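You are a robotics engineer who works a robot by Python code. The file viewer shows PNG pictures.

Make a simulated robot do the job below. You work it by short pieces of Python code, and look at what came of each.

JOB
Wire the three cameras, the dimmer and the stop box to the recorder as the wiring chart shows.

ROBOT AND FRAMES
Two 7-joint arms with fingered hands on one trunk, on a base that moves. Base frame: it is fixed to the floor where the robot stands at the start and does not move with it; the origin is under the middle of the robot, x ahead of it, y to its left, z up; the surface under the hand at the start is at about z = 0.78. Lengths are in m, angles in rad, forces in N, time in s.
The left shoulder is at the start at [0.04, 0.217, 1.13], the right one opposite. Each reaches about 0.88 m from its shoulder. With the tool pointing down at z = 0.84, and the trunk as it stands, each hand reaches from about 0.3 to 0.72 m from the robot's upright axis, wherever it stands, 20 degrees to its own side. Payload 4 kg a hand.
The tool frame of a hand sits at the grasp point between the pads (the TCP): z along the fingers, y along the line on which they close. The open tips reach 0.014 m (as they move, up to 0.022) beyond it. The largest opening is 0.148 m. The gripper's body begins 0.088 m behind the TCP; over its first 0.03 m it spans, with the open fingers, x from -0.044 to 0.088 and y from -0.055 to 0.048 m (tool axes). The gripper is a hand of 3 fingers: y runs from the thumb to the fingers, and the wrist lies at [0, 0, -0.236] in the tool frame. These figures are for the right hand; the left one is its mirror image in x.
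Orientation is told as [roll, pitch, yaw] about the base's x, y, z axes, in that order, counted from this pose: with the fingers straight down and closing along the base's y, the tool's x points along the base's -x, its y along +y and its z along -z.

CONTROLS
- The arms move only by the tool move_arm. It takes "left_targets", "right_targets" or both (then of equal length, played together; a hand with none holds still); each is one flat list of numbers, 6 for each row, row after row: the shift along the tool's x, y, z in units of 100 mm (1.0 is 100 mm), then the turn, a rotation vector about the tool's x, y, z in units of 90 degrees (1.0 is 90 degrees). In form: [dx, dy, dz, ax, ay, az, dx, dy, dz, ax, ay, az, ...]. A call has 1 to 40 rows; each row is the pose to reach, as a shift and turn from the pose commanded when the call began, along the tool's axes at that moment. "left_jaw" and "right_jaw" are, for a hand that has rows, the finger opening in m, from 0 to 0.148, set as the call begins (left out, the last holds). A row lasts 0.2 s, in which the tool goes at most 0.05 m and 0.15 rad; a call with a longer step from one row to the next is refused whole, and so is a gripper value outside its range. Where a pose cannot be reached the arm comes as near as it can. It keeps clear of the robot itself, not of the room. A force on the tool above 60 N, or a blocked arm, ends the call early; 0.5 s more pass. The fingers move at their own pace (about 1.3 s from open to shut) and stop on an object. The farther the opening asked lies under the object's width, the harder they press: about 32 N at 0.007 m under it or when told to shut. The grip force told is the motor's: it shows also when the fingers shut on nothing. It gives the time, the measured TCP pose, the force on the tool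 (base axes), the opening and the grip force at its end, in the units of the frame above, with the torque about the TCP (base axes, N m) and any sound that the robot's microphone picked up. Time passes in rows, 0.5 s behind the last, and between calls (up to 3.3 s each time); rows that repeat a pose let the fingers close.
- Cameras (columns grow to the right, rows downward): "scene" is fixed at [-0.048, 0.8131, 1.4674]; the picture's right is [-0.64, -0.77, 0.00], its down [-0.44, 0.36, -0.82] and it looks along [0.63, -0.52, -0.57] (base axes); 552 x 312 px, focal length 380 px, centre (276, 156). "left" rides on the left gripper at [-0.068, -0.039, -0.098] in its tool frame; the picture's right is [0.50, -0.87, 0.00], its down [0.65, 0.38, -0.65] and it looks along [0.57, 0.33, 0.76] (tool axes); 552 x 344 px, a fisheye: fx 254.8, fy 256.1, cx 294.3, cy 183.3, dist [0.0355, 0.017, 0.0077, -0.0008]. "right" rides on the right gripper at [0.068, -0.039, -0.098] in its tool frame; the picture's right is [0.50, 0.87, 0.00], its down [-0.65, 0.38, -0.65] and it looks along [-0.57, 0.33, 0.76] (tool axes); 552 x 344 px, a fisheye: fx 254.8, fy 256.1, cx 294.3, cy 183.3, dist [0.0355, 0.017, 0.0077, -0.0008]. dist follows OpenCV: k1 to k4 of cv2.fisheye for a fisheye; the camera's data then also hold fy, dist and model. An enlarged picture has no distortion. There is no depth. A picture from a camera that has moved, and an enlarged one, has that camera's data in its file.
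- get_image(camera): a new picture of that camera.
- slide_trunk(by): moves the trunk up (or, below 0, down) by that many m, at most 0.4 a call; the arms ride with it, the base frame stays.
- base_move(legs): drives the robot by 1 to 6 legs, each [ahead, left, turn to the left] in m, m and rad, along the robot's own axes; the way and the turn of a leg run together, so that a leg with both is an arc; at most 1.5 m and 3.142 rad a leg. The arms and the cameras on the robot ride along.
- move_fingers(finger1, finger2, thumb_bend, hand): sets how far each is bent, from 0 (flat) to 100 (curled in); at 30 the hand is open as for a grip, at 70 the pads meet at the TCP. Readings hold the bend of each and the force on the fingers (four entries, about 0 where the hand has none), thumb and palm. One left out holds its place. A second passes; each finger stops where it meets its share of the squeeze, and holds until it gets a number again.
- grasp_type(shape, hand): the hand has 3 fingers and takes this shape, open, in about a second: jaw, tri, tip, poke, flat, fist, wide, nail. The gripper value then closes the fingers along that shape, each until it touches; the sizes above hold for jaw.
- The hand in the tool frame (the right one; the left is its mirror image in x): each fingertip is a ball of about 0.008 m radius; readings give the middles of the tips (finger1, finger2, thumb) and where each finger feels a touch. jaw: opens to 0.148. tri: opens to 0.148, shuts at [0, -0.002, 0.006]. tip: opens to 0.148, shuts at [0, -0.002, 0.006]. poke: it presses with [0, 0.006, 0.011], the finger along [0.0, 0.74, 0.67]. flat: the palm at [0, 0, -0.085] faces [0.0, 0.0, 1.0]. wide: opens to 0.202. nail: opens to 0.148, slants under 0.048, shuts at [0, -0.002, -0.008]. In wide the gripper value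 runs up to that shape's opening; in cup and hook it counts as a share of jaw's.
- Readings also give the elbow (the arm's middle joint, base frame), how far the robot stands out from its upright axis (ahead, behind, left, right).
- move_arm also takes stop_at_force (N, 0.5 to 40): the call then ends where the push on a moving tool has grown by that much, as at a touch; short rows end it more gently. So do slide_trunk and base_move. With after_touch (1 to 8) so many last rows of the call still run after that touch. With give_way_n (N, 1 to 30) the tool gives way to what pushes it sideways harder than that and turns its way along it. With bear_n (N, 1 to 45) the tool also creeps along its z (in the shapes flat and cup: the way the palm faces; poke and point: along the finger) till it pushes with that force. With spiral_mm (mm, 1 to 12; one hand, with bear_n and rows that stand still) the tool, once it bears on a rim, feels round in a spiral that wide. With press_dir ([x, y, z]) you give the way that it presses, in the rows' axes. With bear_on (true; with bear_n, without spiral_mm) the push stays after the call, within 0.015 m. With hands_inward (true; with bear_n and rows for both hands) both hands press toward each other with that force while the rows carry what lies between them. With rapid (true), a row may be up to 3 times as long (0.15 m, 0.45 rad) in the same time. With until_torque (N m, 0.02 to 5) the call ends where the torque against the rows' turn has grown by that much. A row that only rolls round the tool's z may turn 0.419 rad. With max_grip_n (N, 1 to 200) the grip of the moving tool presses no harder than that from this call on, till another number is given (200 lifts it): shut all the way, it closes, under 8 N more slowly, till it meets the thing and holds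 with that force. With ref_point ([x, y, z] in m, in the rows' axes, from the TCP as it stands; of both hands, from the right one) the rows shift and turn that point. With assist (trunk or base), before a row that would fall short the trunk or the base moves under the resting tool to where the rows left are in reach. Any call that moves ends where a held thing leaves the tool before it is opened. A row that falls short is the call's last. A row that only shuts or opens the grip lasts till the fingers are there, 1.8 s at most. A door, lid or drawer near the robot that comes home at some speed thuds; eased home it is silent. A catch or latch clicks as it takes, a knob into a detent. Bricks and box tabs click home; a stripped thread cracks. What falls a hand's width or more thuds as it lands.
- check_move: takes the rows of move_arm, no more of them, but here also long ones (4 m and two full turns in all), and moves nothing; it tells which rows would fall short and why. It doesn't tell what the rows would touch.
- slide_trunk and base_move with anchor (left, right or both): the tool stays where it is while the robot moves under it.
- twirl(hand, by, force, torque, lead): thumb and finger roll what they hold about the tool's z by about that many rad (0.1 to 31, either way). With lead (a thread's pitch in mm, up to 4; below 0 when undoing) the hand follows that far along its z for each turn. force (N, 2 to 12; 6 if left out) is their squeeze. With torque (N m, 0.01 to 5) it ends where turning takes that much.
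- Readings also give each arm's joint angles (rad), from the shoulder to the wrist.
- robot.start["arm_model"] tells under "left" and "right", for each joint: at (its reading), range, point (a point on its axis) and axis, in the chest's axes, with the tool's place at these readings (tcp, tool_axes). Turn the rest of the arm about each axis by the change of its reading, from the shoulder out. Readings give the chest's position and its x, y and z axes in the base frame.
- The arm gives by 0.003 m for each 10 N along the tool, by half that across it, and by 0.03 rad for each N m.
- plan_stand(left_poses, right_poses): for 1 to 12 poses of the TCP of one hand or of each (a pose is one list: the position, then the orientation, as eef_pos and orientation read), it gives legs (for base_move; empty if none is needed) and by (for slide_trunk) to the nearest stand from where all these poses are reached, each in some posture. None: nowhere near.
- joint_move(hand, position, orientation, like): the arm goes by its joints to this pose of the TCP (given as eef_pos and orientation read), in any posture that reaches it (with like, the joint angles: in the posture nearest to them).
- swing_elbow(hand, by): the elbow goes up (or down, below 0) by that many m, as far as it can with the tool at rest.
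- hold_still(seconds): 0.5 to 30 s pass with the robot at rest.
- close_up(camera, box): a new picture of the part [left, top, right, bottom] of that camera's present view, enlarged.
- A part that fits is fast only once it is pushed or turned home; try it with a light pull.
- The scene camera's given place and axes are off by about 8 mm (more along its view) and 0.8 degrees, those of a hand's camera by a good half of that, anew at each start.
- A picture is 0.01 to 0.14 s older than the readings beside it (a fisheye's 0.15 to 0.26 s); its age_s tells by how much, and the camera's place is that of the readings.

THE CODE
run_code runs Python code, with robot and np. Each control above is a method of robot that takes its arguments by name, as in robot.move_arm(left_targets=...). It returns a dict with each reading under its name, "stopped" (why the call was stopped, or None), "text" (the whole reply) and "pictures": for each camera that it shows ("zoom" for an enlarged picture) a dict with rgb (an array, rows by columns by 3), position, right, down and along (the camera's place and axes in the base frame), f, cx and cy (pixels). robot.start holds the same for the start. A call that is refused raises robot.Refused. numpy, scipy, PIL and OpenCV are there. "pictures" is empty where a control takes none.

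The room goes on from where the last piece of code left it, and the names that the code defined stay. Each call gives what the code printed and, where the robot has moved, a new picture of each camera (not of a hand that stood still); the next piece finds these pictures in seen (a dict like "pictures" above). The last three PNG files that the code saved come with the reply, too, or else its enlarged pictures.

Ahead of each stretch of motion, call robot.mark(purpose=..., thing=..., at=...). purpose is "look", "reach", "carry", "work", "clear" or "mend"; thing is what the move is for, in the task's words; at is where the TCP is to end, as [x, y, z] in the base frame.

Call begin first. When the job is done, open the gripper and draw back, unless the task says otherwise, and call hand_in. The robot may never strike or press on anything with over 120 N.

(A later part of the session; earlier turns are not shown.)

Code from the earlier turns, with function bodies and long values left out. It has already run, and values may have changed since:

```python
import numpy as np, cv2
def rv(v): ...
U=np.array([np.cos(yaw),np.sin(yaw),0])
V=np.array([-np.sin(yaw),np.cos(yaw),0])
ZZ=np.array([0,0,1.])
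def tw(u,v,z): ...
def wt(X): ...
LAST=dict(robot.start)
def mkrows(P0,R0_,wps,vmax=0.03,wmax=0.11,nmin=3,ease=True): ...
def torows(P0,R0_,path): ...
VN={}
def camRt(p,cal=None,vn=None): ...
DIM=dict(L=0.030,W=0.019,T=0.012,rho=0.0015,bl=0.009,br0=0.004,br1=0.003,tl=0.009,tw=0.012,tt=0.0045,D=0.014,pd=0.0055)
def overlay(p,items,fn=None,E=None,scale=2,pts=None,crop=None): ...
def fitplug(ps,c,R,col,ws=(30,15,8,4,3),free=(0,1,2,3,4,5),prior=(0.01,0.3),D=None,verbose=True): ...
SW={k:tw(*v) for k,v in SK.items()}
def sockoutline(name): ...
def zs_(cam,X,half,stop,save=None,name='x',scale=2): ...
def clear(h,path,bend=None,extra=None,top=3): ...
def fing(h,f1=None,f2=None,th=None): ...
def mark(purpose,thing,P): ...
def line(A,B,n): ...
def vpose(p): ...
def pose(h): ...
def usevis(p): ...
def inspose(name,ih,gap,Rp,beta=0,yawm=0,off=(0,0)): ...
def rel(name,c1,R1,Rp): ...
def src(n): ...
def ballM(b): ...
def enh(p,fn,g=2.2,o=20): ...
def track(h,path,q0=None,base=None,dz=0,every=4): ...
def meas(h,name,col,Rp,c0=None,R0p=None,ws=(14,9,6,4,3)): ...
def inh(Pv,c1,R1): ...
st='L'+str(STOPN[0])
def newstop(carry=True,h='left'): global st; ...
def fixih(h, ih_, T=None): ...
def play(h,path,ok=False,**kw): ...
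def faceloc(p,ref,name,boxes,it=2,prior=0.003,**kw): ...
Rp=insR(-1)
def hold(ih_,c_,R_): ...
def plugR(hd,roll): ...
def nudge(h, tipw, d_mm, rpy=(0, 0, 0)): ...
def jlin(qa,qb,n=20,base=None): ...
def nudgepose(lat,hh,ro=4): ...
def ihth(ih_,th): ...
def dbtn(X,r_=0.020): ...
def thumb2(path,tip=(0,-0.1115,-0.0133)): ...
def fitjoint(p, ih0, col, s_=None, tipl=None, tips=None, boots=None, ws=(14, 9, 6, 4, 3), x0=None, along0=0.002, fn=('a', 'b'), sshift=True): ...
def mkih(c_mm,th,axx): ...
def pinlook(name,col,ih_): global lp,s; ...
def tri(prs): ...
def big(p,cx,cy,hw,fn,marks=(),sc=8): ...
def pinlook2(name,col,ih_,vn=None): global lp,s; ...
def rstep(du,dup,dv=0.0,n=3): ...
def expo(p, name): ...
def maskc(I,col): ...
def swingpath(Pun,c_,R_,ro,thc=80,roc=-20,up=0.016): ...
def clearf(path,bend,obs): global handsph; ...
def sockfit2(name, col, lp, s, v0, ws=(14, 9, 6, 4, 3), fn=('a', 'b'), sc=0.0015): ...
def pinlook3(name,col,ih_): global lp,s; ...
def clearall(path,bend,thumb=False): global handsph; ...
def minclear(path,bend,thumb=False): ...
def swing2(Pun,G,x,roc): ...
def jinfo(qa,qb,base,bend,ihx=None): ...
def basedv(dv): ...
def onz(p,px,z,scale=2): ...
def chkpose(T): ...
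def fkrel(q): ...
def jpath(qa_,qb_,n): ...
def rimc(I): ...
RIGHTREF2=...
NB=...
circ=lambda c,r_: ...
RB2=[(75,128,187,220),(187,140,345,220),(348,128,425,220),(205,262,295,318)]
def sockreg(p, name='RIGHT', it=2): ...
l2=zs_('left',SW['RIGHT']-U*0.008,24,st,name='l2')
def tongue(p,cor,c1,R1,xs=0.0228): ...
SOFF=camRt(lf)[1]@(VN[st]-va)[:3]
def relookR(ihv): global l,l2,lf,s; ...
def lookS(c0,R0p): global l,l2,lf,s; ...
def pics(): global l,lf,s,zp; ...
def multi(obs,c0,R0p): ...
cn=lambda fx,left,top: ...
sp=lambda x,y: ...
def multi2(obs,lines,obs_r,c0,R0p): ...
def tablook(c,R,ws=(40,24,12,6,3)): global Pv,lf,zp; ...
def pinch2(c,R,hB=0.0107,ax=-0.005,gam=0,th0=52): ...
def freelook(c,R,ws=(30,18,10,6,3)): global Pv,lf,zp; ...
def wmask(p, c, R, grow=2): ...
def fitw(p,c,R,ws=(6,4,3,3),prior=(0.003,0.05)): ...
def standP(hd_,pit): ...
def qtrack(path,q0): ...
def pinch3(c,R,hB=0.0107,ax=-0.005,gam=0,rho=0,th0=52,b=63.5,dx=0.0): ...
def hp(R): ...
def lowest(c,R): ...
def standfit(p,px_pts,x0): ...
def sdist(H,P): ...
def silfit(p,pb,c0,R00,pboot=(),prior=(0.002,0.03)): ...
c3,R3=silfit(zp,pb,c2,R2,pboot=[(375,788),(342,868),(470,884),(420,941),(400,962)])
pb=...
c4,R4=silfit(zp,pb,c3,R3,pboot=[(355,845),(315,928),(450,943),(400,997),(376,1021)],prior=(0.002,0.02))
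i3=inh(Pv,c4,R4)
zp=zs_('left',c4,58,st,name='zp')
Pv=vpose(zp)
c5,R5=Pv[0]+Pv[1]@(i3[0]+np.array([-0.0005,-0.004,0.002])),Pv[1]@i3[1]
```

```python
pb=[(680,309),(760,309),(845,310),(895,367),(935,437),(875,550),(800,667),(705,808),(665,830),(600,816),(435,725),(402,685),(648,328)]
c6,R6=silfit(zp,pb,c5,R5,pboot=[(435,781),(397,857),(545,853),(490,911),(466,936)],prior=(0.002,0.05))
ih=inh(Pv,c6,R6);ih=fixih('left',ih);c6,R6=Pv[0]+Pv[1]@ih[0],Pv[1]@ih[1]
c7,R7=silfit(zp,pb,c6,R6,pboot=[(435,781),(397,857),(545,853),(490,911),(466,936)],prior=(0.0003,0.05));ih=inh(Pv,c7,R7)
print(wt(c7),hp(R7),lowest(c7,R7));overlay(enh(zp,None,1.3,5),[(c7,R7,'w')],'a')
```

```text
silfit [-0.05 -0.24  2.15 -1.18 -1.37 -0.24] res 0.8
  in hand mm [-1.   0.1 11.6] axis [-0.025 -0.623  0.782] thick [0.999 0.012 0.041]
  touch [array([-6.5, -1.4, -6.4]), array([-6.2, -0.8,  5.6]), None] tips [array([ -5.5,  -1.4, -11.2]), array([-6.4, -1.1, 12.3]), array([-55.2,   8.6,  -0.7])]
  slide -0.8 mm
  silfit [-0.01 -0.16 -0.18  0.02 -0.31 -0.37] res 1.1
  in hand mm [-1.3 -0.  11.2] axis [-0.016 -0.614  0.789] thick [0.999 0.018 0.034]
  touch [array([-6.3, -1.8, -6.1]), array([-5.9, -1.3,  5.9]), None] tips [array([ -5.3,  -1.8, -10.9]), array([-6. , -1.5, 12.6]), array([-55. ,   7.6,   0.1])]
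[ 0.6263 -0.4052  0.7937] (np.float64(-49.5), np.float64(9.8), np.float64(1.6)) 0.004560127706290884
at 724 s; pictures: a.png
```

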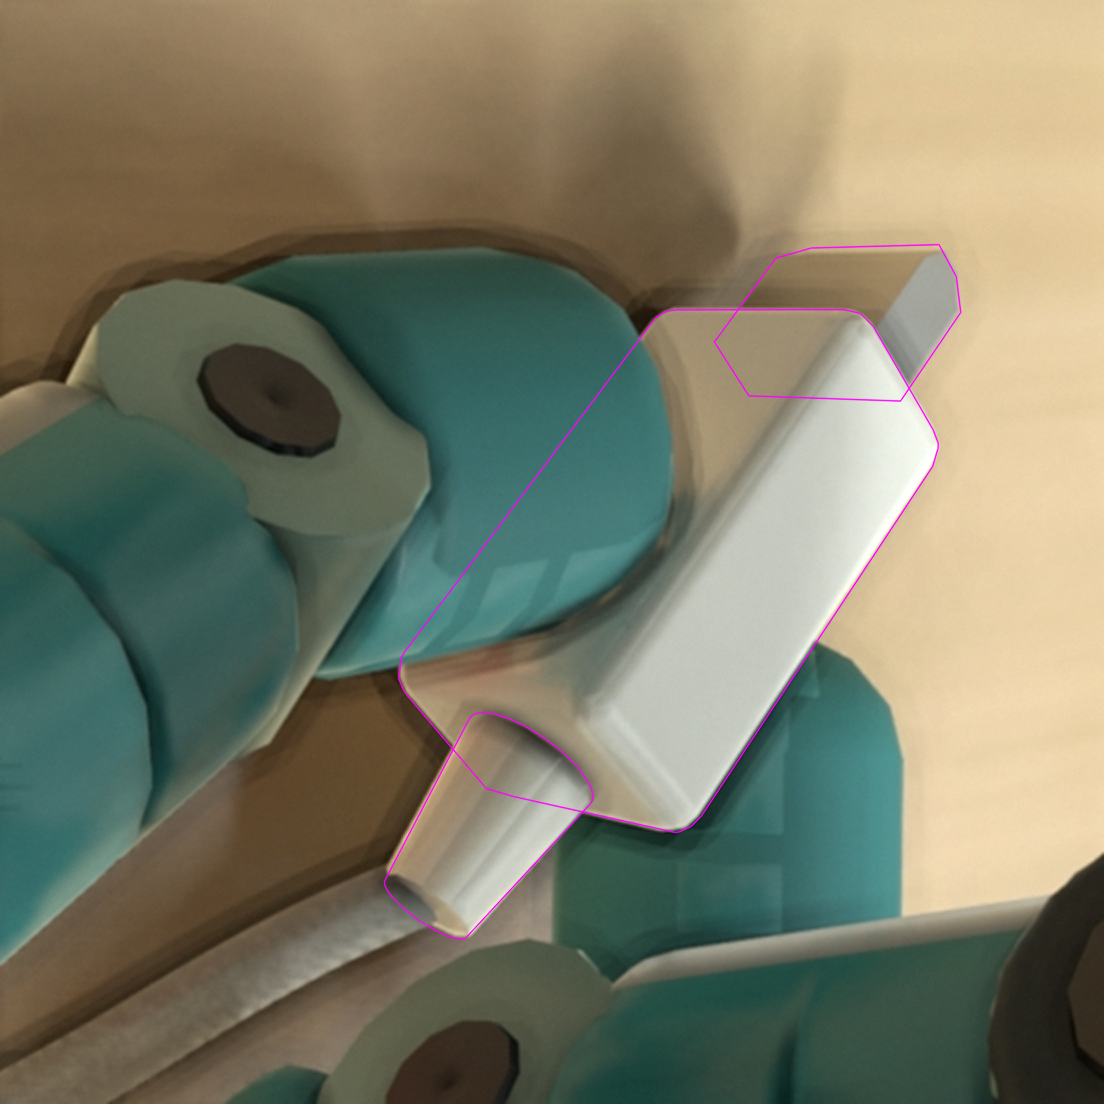

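```python
usevis(zp);Pc=pose('left')
W1=hold(ih,tw(0.650,-0.391,0.832),rv(V*np.radians(4))@plugR(-24,-52))
W0=(Pc[0]+ZZ*0.012,Pc[1])
for beta in (0,1.5,3):
    Tg=inspose('RIGHT',ih,0.008,plugR(0,-1),beta);print('beta',beta,'tcp',wt(Tg[0]),'wrist',wt(Tg[0]-Tg[1][:,2]*0.236))
Tg=inspose('RIGHT',ih,0.008,plugR(0,-1),1.5)
path=mkrows(Pc[0],Pc[1],[W0,W1,Tg]);print(len(path));track('left',path);clear('left',path,extra=NB,top=5)
print([round((p[0]-p[1][:,2]*0.236)[2],3) for p in path])
print(robot.check_move(left_targets=torows(Pc[0],Pc[1],path))['text'])
Ti=inspose('RIGHT',ih,-0.007,plugR(0,-1),1.5);clear('left',[Ti],extra=NB,top=5)
```

```text
visual-read tcp mm [-0.8  0.9 -0.8] [-0.01  0.07  0.06]
beta 0 tcp [ 0.6791 -0.4004  0.8335] wrist [ 0.4929 -0.545   0.8442]
beta 1.5 tcp [ 0.6791 -0.4004  0.8344] wrist [ 0.4932 -0.545   0.8499]
beta 3 tcp [ 0.6791 -0.4004  0.8353] wrist [ 0.4937 -0.545   0.8556]
19
    3 [ 0.88  1.   -1.04  1.87  1.25 -1.03 -2.61] elb [ 0.33 -0.07  1.  ] m 0.40 dq 0.17
    7 [ 0.79  0.82 -1.04  2.03  0.68 -1.64 -2.1 ] elb [ 0.34 -0.12  0.95] m 0.48 dq 0.16
    11 [ 0.78  0.6  -1.1   1.89  0.52 -2.07 -2.02] elb [ 0.36 -0.19  0.91] m 0.63 dq 0.09
    15 [ 0.82  0.4  -1.22  1.55  0.36 -2.31 -2.07] elb [ 0.37 -0.26  0.9 ] m 0.56 dq 0.10
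    18 [ 0.85  0.31 -1.27  1.34  0.32 -2.36 -2.1 ] elb [ 0.37 -0.3   0.9 ] m 0.50 dq 0.04
   clearance mm: [('table', np.float64(8.7), 'f2pip', 18), ('nbtable', np.float64(18.2), 'body', 18), ('RIGHTlens', np.float64(27.9), 'f1tip', 18), ('RIGHT', np.float64(31.7), 'f1tip', 18), ('MIDlens', np.float64(34.4), 'cam', 0)]
[np.float64(0.986), np.float64(0.991), np.float64(0.997), np.float64(1.001), np.float64(1.001), np.float64(0.995), np.float64(0.986), np.float64(0.976), np.float64(0.968), np.float64(0.96), np.float64(0.95), np.float64(0.938), np.float64(0.926), np.float64(0.911), np.float64(0.896), np.float64(0.88), np.float64(0.865), np.float64(0.855), np.float64(0.85)]
every row is in reach
left fingertips at the last pose, as now bent (base frame): [[0.754, -0.223, 0.845], [0.753, -0.224, 0.823], [0.709, -0.245, 0.837]]
   clearance mm: [('table', np.float64(8.7), 'f2pip', 0), ('RIGHT', np.float64(16.7), 'f1tip', 0), ('RIGHTlens', np.float64(16.9), 'f1dist', 0), ('nbtable', np.float64(18.2), 'body', 0), ('rail', np.float64(28.4), 'f2tip', 0)]
at 724 s; pictures: scene
```

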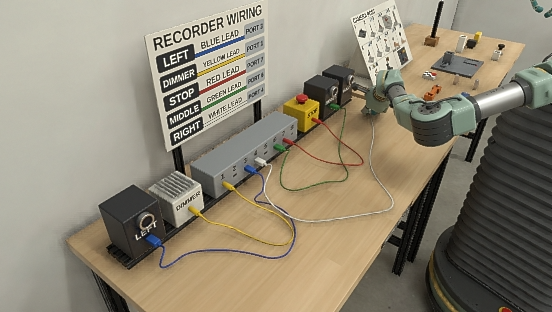

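```python
mark('carry','white plug',Tg[0]);r=play('left',path+[Tg])
ihv=ih
newstop(False,'left');lf=zs_('left',SW['RIGHT']+ZZ*0.018,70,st,name='lf');faceloc(lf,RIGHTREF2,'RIGHT',RB2[:3])
o,C=camRt(lf);VN[st][:3]+=C.T@SOFF
l=zs_('left',SW['RIGHT']-U*0.022,60,st,name='l');s=zs_('scene',SW['RIGHT']-U*0.02,9,'S',name='s');s['stop']='SR'
Pv=vpose(l);c1,R1=Pv[0]+Pv[1]@ih[0],Pv[1]@ih[1];rel('RIGHT',c1,R1,Rp)
overlay(enh(l,None,1.3,5),[(c1,R1,'w')],'a',pts=[sockoutline('RIGHT')]);overlay(enh(s,None,1.3,5),[(c1,R1,'w')],'b',pts=[sockoutline('RIGHT')]);print(LAST['left_touch'])
```

```text
t 728.2 stopped None | uvz [ 0.6783 -0.4027  0.8354] F(uvz) [ 0.2  0.7 -0.4] T [-0.03 -0.01 -0.01] w 0.0363 gf 11.7
   q [0.869, 0.337, -1.306, 1.396, 0.389, -2.429, -2.049] elb [ 0.379 -0.294  0.901] bend [67.0, 67.0, 100.0] ff [11.6, 11.8, 0.0, 0.0, 0.1, 0.0] tips [[-0.0117, 0.0069, 0.0075], [0.0117, 0.0063, 0.0072], [0.0, 0.0278, -0.0369]]
   > left joints allow a turn about the tool's z of: [1.571, -4.538]
   err mm(uvz) [-1.6 -1.4  0.2] deg [ 0.23 -0.08 -0.07] rows 20
  faceloc [-0.56  0.68 -1.54] res 4.2 [(0.99, 6.9, -11.5), (0.98, 6.3, -9.4), (0.99, 5.3, -6.2)]
  faceloc [-0.02 -0.01  0.02] res 4.0 [(0.99, 0.0, -2.3), (0.99, 0.2, 0.0), (0.99, -0.1, 3.0)]
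tip - socket (u,v,z) mm [-8.52 -0.33 -1.52]  roll/pitch/yaw deg [-1.1  1.3 -0.2]
[[-0.0058, 0.0074, 0.0065], [0.0066, 0.0072, 0.0063], None]
at 728 s; pictures: scene, left, a.png, b.png
```

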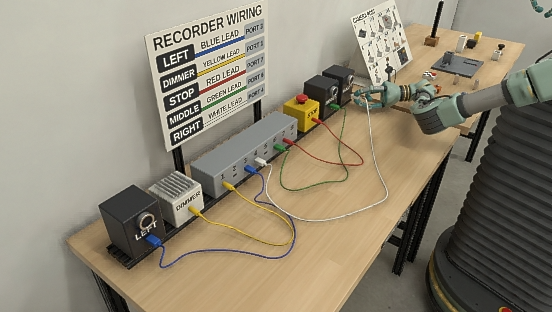

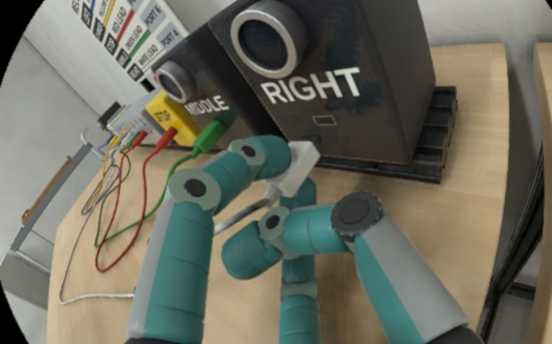

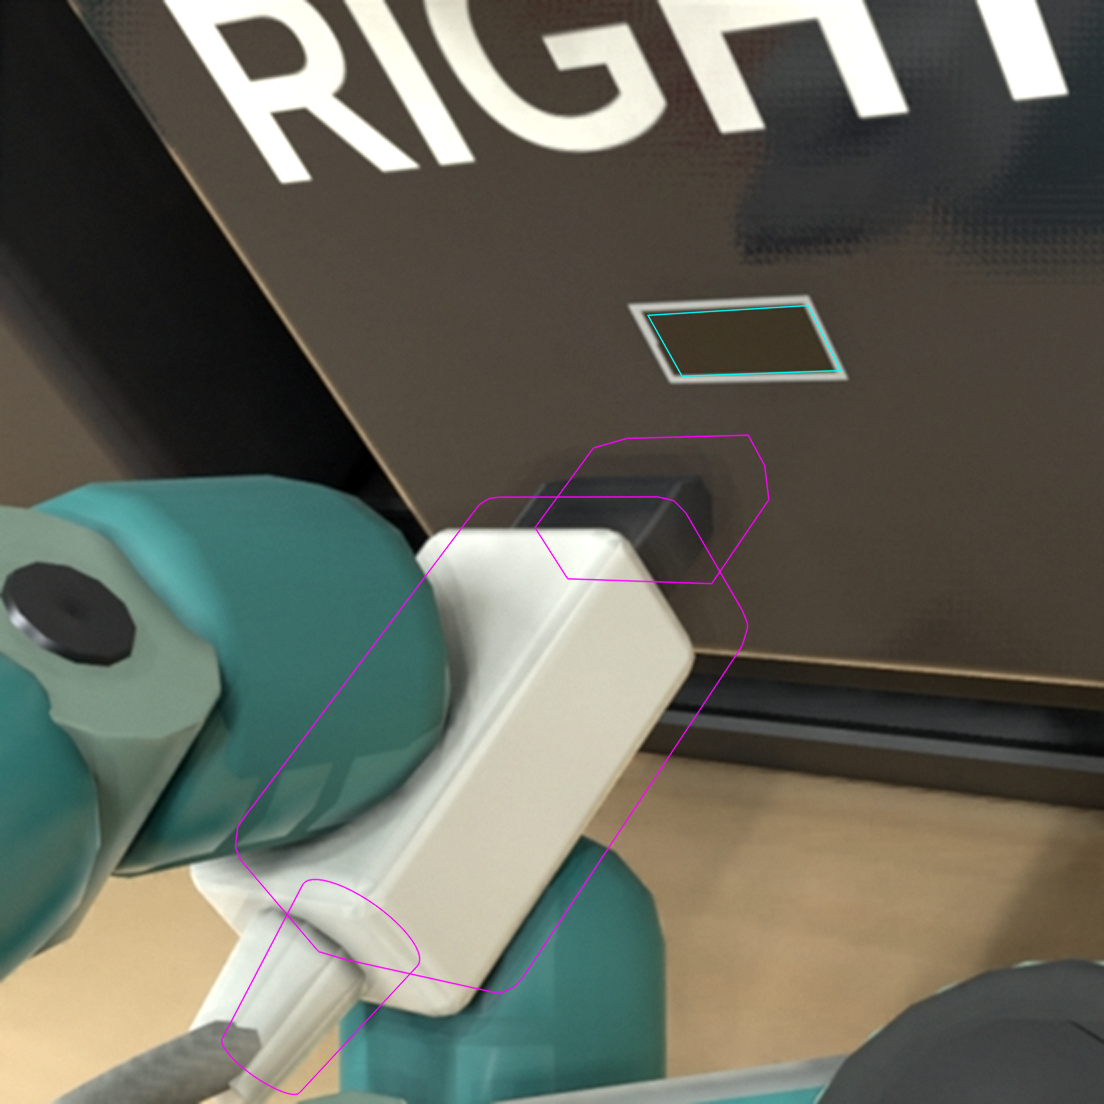

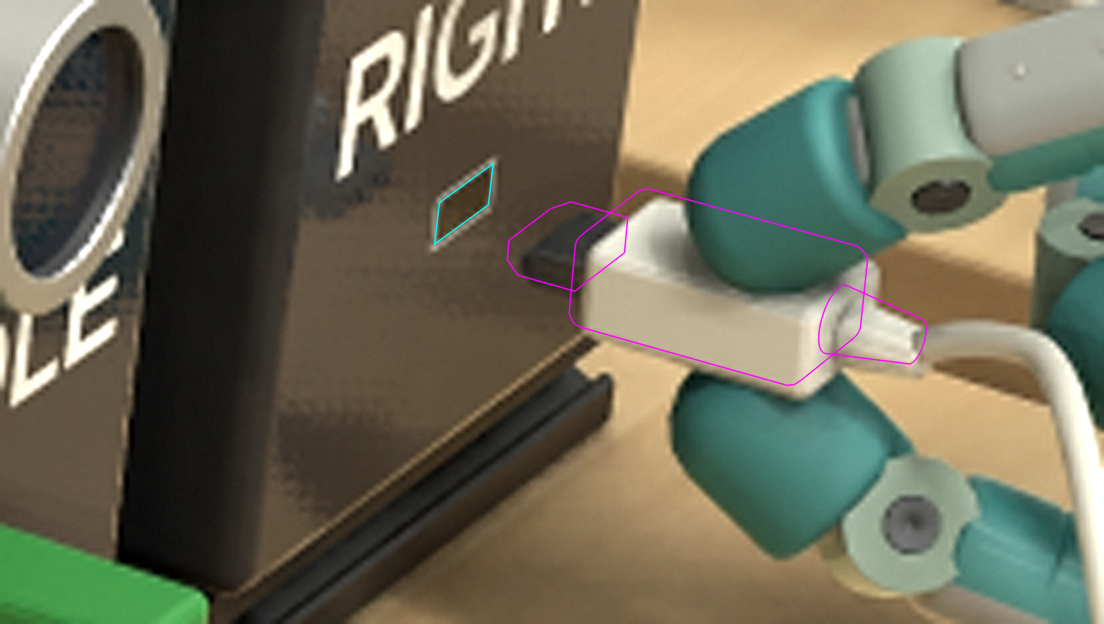

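```python
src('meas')
ihv=(ih[0]+np.array([0.0012,0.0028,-0.0012]),ih[1])
c1,R1=relookR(ihv);ihv=inh(vpose(l),c1,R1)
```

```text
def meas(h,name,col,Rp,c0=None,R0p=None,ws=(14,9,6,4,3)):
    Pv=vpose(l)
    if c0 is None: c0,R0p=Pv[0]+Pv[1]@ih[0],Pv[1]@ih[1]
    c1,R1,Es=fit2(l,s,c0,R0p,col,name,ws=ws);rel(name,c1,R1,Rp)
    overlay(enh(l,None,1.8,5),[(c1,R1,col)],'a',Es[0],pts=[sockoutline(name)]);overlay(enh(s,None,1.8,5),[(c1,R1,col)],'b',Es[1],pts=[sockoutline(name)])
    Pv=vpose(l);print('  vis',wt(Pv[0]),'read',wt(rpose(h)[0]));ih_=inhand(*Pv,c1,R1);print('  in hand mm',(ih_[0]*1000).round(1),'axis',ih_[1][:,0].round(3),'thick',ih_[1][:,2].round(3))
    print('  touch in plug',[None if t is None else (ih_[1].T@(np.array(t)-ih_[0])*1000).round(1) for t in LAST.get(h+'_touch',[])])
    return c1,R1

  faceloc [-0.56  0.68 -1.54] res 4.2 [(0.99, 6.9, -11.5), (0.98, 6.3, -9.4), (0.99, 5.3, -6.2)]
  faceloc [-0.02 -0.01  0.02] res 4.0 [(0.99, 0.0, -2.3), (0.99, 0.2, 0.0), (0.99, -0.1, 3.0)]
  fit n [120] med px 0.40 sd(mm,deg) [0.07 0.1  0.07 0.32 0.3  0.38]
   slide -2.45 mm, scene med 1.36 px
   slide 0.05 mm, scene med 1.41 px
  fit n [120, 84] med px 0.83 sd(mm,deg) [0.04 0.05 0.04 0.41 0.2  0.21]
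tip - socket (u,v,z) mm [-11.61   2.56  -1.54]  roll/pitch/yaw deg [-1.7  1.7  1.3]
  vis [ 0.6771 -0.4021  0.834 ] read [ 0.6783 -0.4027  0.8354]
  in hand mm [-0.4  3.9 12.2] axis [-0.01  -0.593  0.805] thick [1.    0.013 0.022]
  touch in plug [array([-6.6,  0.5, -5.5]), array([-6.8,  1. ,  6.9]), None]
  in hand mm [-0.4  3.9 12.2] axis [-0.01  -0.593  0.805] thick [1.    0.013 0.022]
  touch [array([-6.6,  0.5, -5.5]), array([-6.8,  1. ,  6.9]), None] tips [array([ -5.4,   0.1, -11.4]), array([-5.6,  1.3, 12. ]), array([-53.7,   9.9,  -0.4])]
at 728 s; pictures: a.png, b.png, c.png
```

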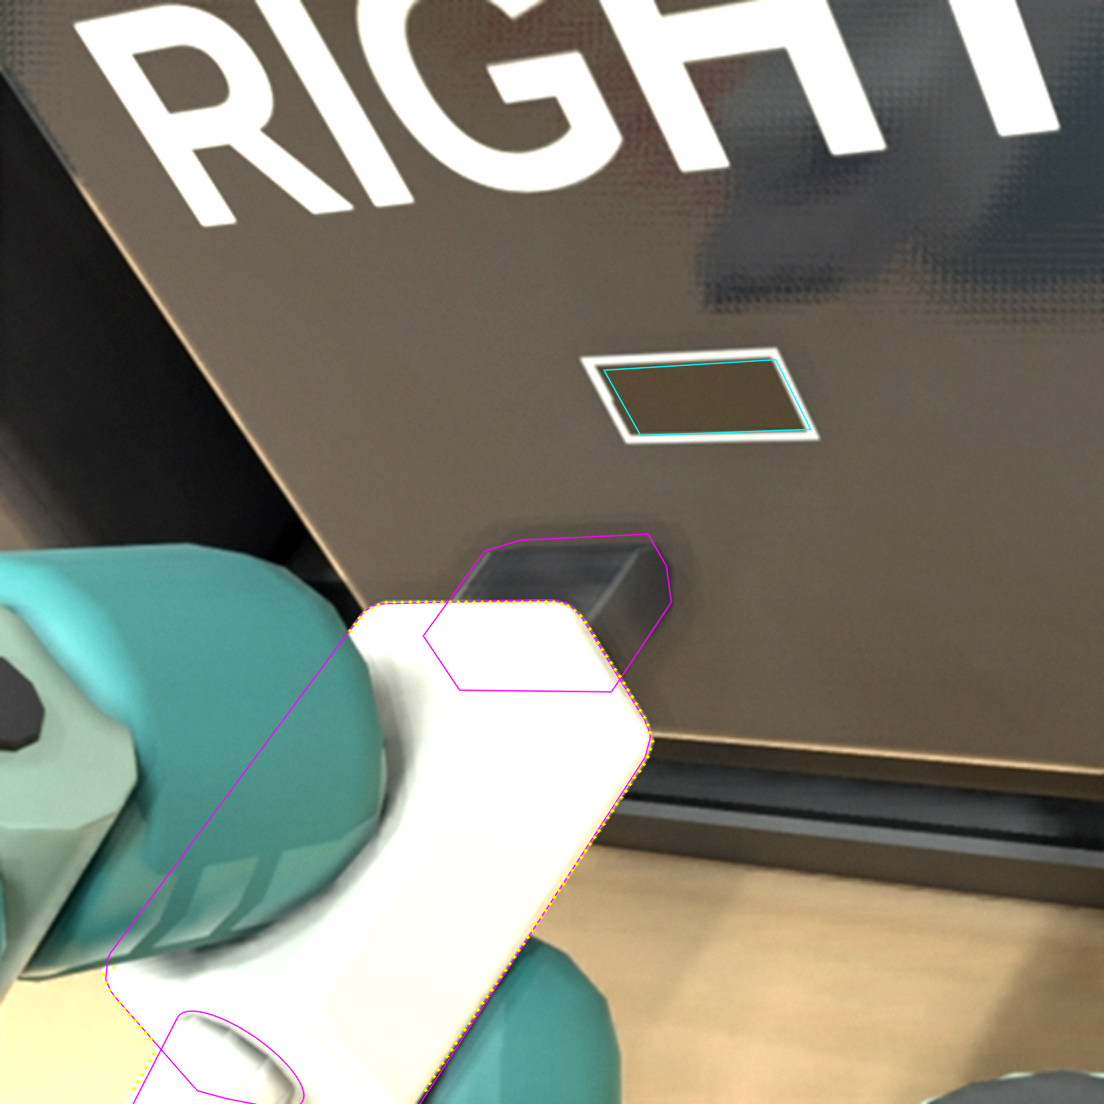

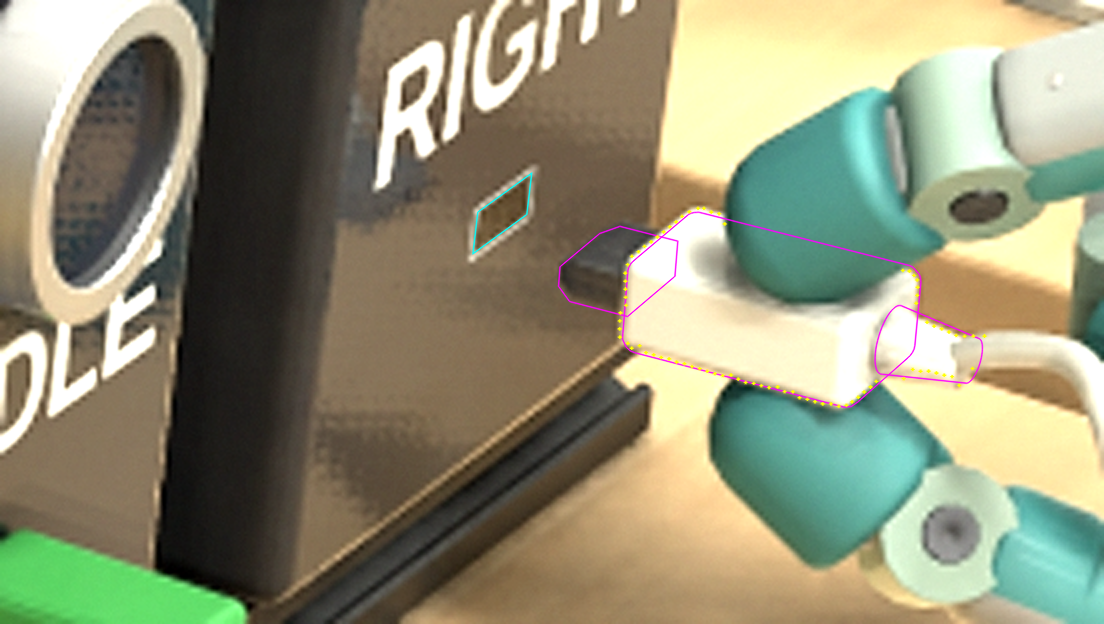

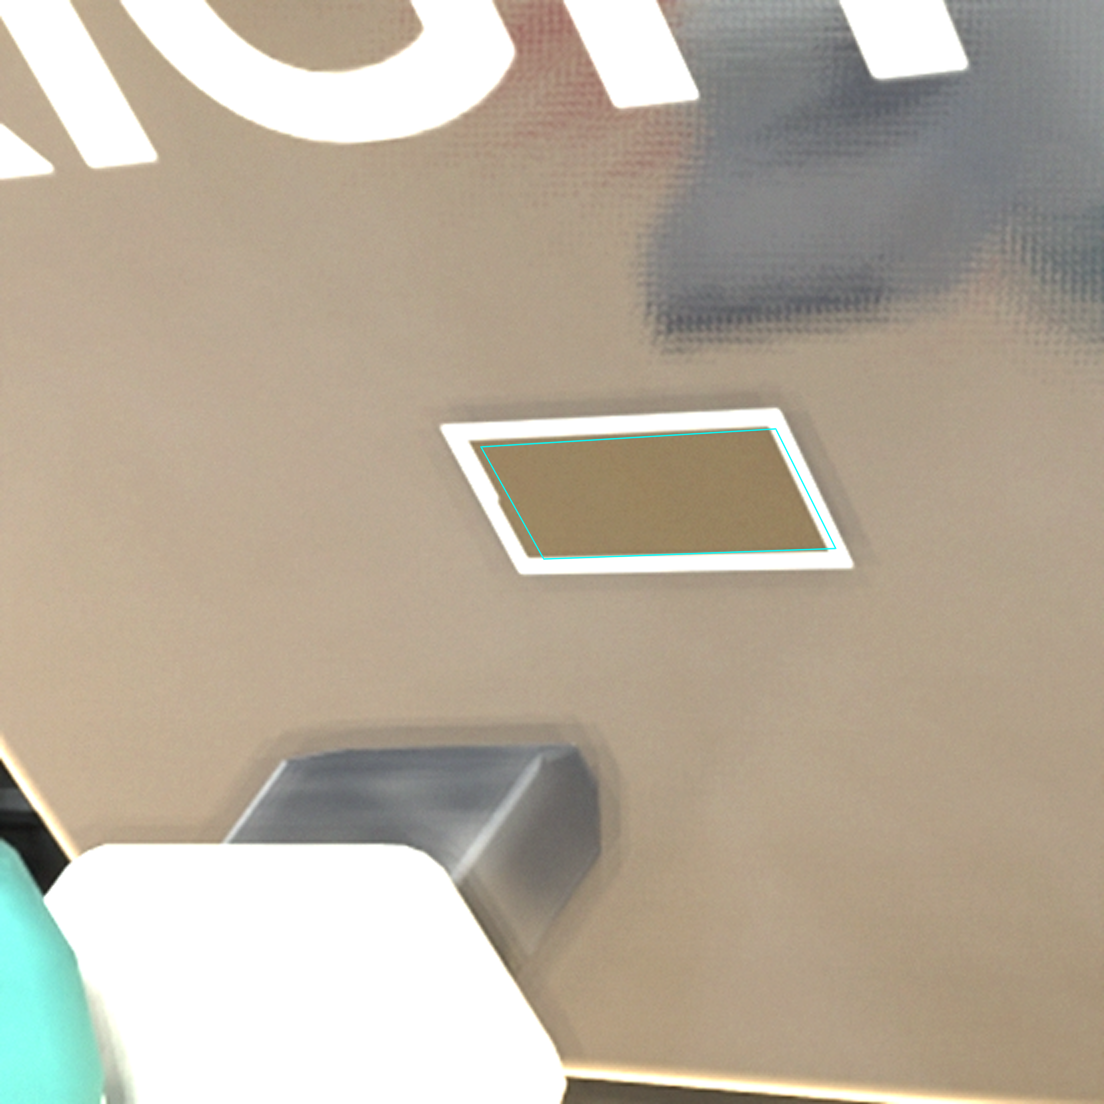

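```python
usevis(l);tip=c1+R1[:,0]*(DIM['L']/2+DIM['tl'])
A=nudge('left',tip,(9.8,-2.2,1.6),(1.2,-0.6,-1.1));print('wrist',wt(A[0]-A[1][:,2]*0.236))
mark('carry','white plug',A[0]);r=play('left',line(pose('left'),A,3)+[A])
c1,R1=relookR(ihv);ihv=inh(vpose(l),c1,R1)
```

```text
visual-read tcp mm [-1.2  0.6 -1.4] [-0.04  0.05 -0.  ]
wrist [ 0.4974 -0.5443  0.8452]
t 729.3 stopped None | uvz [ 0.6881 -0.4033  0.8343] F(uvz) [ 0.7  0.8 -0.2] T [ 0.02 -0.    0.01] w 0.0361 gf 11.7
   q [0.899, 0.335, -1.351, 1.351, 0.374, -2.375, -2.059] elb [ 0.383 -0.293  0.907] bend [67.0, 67.0, 100.0] ff [11.5, 11.7, 0.0, 0.0, 0.0, 0.1] tips [[-0.0117, 0.0069, 0.0075], [0.0117, 0.0063, 0.0072], [0.0, 0.0278, -0.0369]]
   > left joints allow a turn about the tool's z of: [1.571, -4.887]
   err mm(uvz) [ 0.2  1.  -2.1] deg [-0.18  0.17  0.01] rows 4
  faceloc [-1.07  2.15 -2.58] res 2.8 [(0.48, 18.0, -16.6), (0.91, 18.0, -16.6), (0.98, 14.7, -14.1)]
  faceloc [-2.42 -2.    1.52] res 2.1 [(0.96, 7.2, -0.2), (0.96, 2.8, -0.3), (0.98, -0.4, 1.7)]
  fit n [176] med px 0.27 sd(mm,deg) [0.05 0.08 0.06 0.22 0.2  0.26]
   slide 0.14 mm, scene med 1.49 px
  fit n [177, 85] med px 0.44 sd(mm,deg) [0.03 0.04 0.03 0.21 0.1  0.12]
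tip - socket (u,v,z) mm [-1.38  0.59 -1.36]  roll/pitch/yaw deg [-1.3  1.2 -0.4]
  vis [ 0.6874 -0.4029  0.8335] read [ 0.6881 -0.4033  0.8343]
  in hand mm [-0.5  3.8 11.8] axis [-0.008 -0.605  0.796] thick [1.    0.005 0.014]
  touch in plug [array([-4.9,  0.9, -5.1]), array([-6. ,  0.7,  7.2]), None]
  in hand mm [-0.5  3.8 11.8] axis [-0.008 -0.605  0.796] thick [1.    0.005 0.014]
  touch [array([-4.9,  0.9, -5.1]), array([-6. ,  0.7,  7.2]), None] tips [array([ -5.2,   0. , -11.2]), array([-5.3,  1. , 12.2]), array([-53.3,  10.4,  -0. ])]
at 729 s; pictures: scene, left, a.png, b.png, c.png
```

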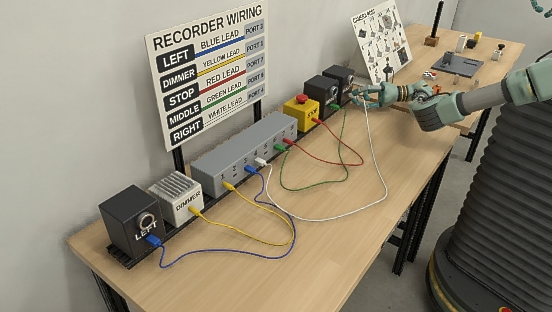

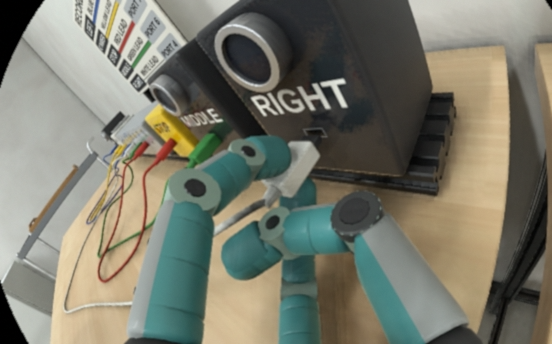

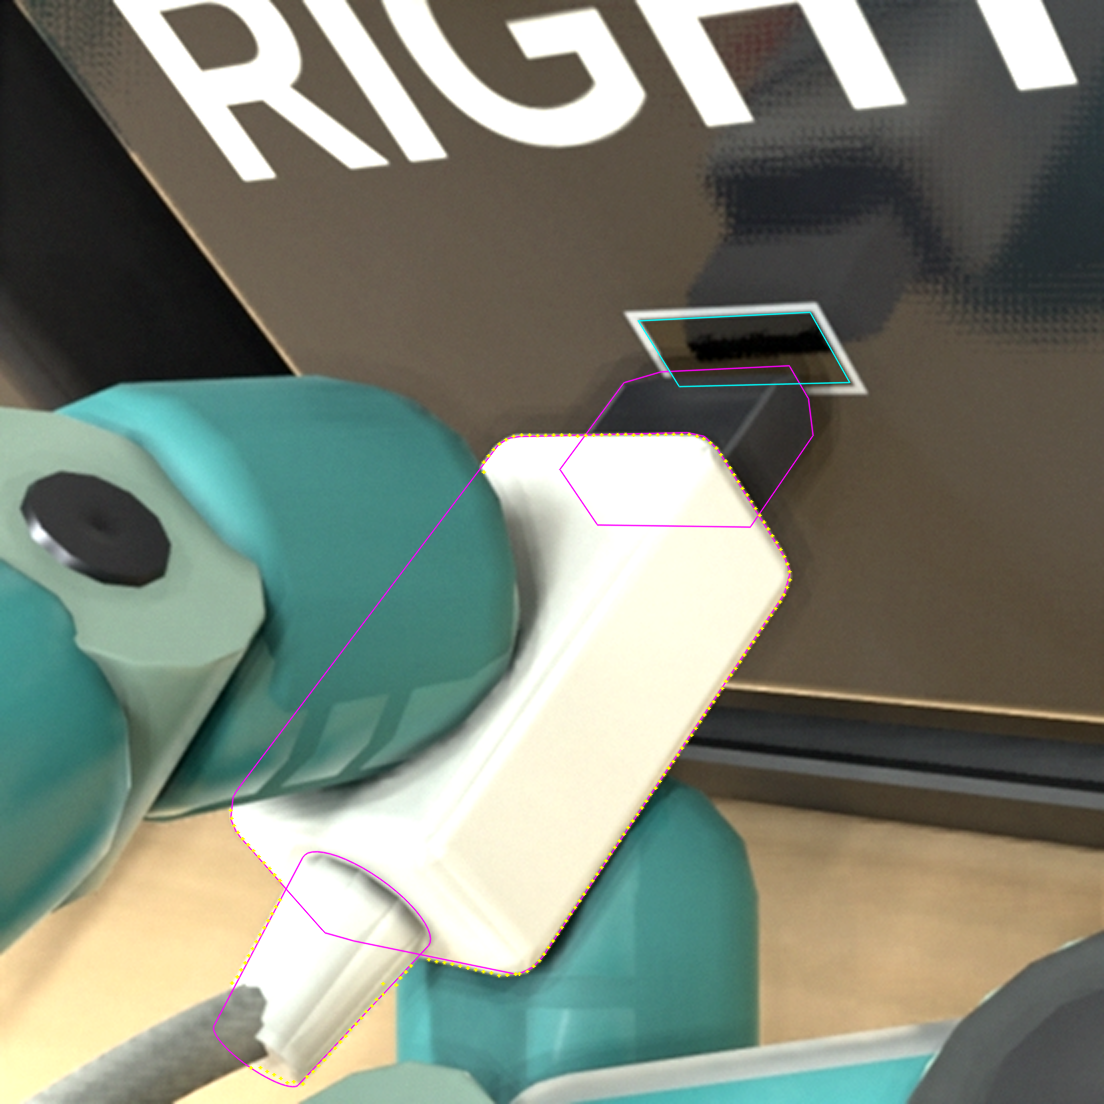

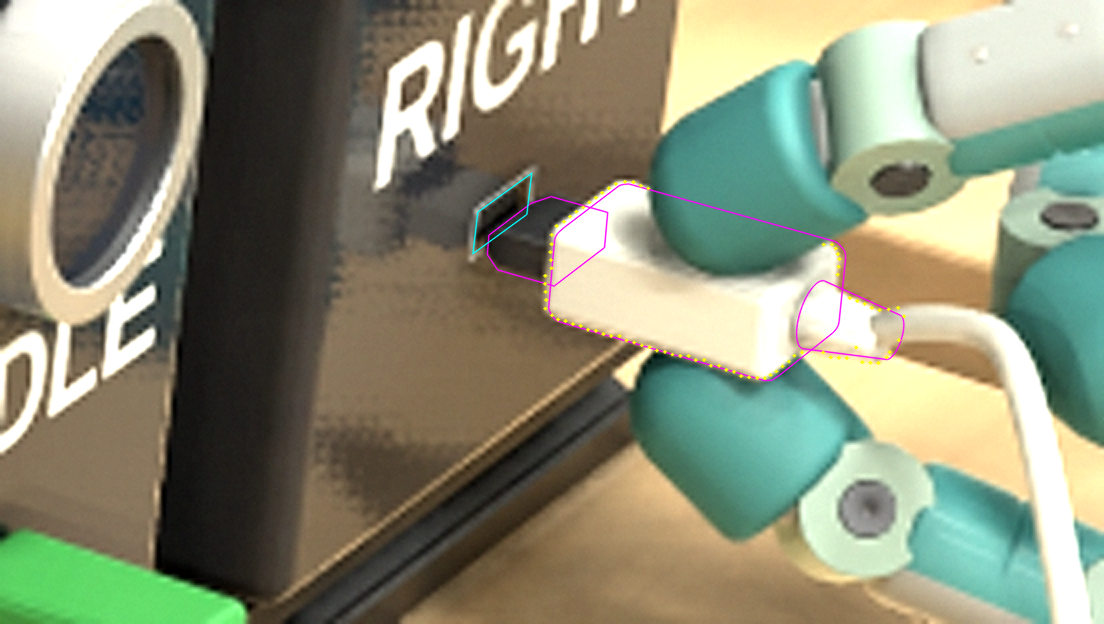

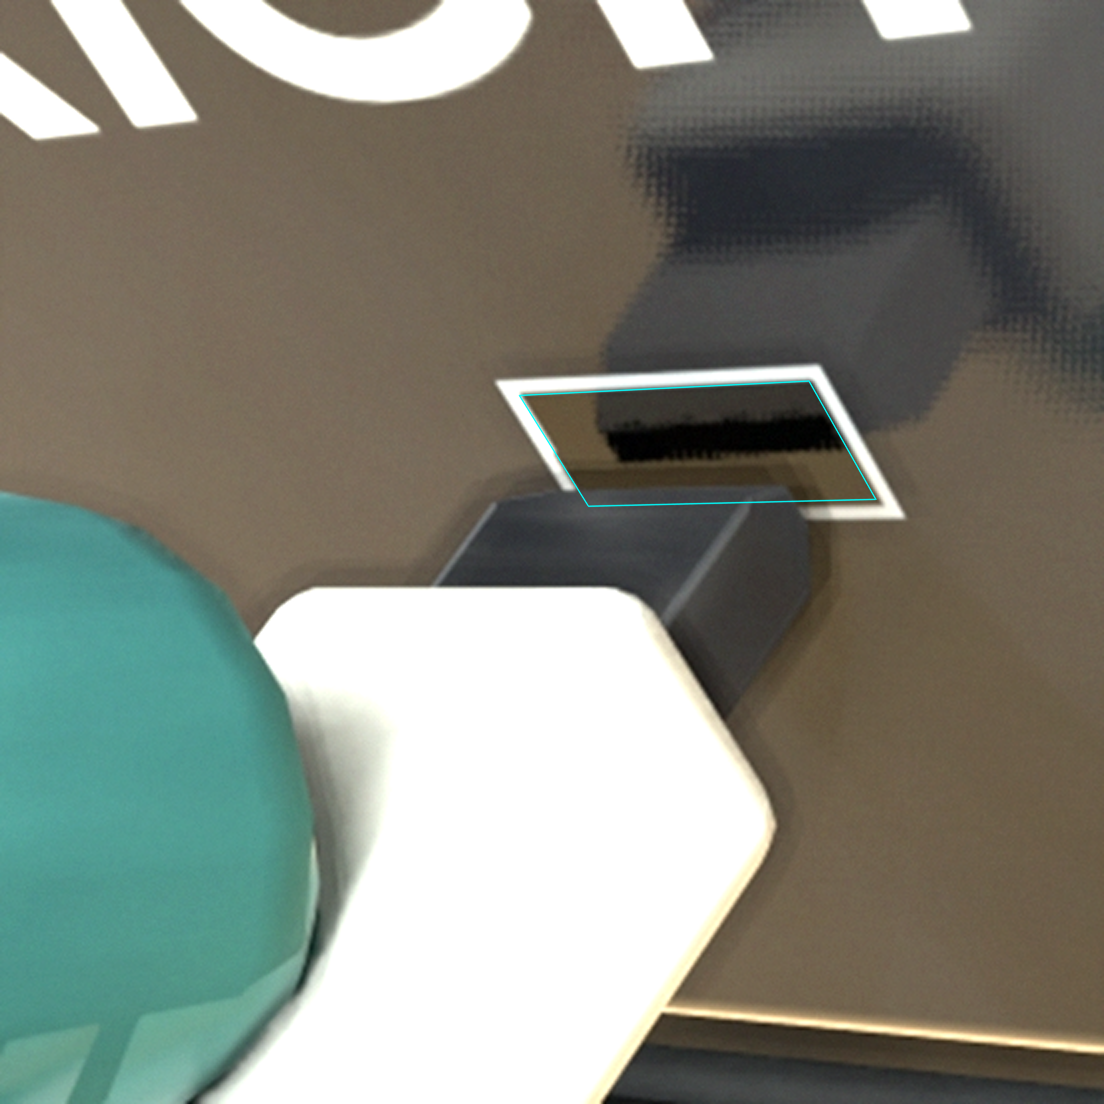

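```python
def relookR(ihv,it=4):
    global l,s,lf,l2
    prev=VN[st].copy();newstop(False,'left');lf=zs_('left',SW['RIGHT']+ZZ*0.018,70,st,name='lf');faceloc(lf,RIGHTREF2,'RIGHT',RB2[:3],it=it)
    o,C=camRt(lf);VN[st][:3]+=C.T@SOFF
    l=zs_('left',SW['RIGHT']-U*0.016,55,st,name='l');s=zs_('scene',SW['RIGHT']-U*0.015,9,'S',name='s');s['stop']='SR'
    Pv=vpose(l);c5,R5,Es=fitplug([l],Pv[0]+Pv[1]@ihv[0],Pv[1]@ihv[1],'w',ws=(8,6,4,3),prior=(0.002,0.04));print('hand only');rel('RIGHT',c5,R5,Rp)
    out=meas('left','RIGHT','w',Rp,c5,R5,ws=(6,4,3))
    l2=zs_('left',SW['RIGHT']-U*0.004,24,st,name='l2');overlay(enh(l2,None,2.2,5),[],'c',pts=[sockoutline('RIGHT')])
    return out
c1,R1=relookR(ihv);ihv=inh(vpose(l),c1,R1)
```

```text
faceloc [-1.07  2.16 -2.58] res 2.8 [(0.48, 18.0, -16.6), (0.91, 18.0, -16.6), (0.98, 14.7, -14.1)]
  faceloc [-2.42 -2.    1.52] res 2.1 [(0.96, 7.2, -0.2), (0.96, 2.8, -0.3), (0.98, -0.3, 1.7)]
  faceloc [-0.09 -0.08  0.06] res 1.1 [(0.99, 0.2, -0.6), (0.99, -0.0, -0.1), (0.99, -0.0, 0.8)]
  faceloc [-0.01 -0.01  0.  ] res 1.1 [(0.99, 0.0, -0.6), (0.99, -0.1, -0.1), (0.99, 0.0, 0.8)]
  fit n [177] med px 0.32 sd(mm,deg) [0.07 0.09 0.07 0.22 0.18 0.22]
hand only
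tip - socket (u,v,z) mm [-1.52  0.59 -1.34]  roll/pitch/yaw deg [-1.2  1.4 -0.1]
   slide 0.42 mm, scene med 1.64 px
   slide -0.00 mm, scene med 1.66 px
  fit n [176, 83] med px 0.49 sd(mm,deg) [0.04 0.05 0.04 0.22 0.11 0.15]
tip - socket (u,v,z) mm [-1.34  0.76 -1.43]  roll/pitch/yaw deg [-1.2  1.3 -0.1]
  vis [ 0.6875 -0.4028  0.8334] read [ 0.6881 -0.4033  0.8343]
  in hand mm [-0.6  3.8 11.8] axis [-0.007 -0.6    0.8  ] thick [1.    0.007 0.014]
  touch in plug [array([-4.9,  0.9, -5.1]), array([-6. ,  0.7,  7.2]), None]
  in hand mm [-0.6  3.8 11.8] axis [-0.007 -0.6    0.8  ] thick [1.    0.007 0.014]
  touch [array([-4.9,  0.9, -5.1]), array([-6. ,  0.7,  7.2]), None] tips [array([ -5.2,  -0.1, -11.2]), array([-5.2,  0.9, 12.2]), array([-53.3,  10. ,   0.1])]
at 729 s; pictures: a.png, b.png, c.png
```

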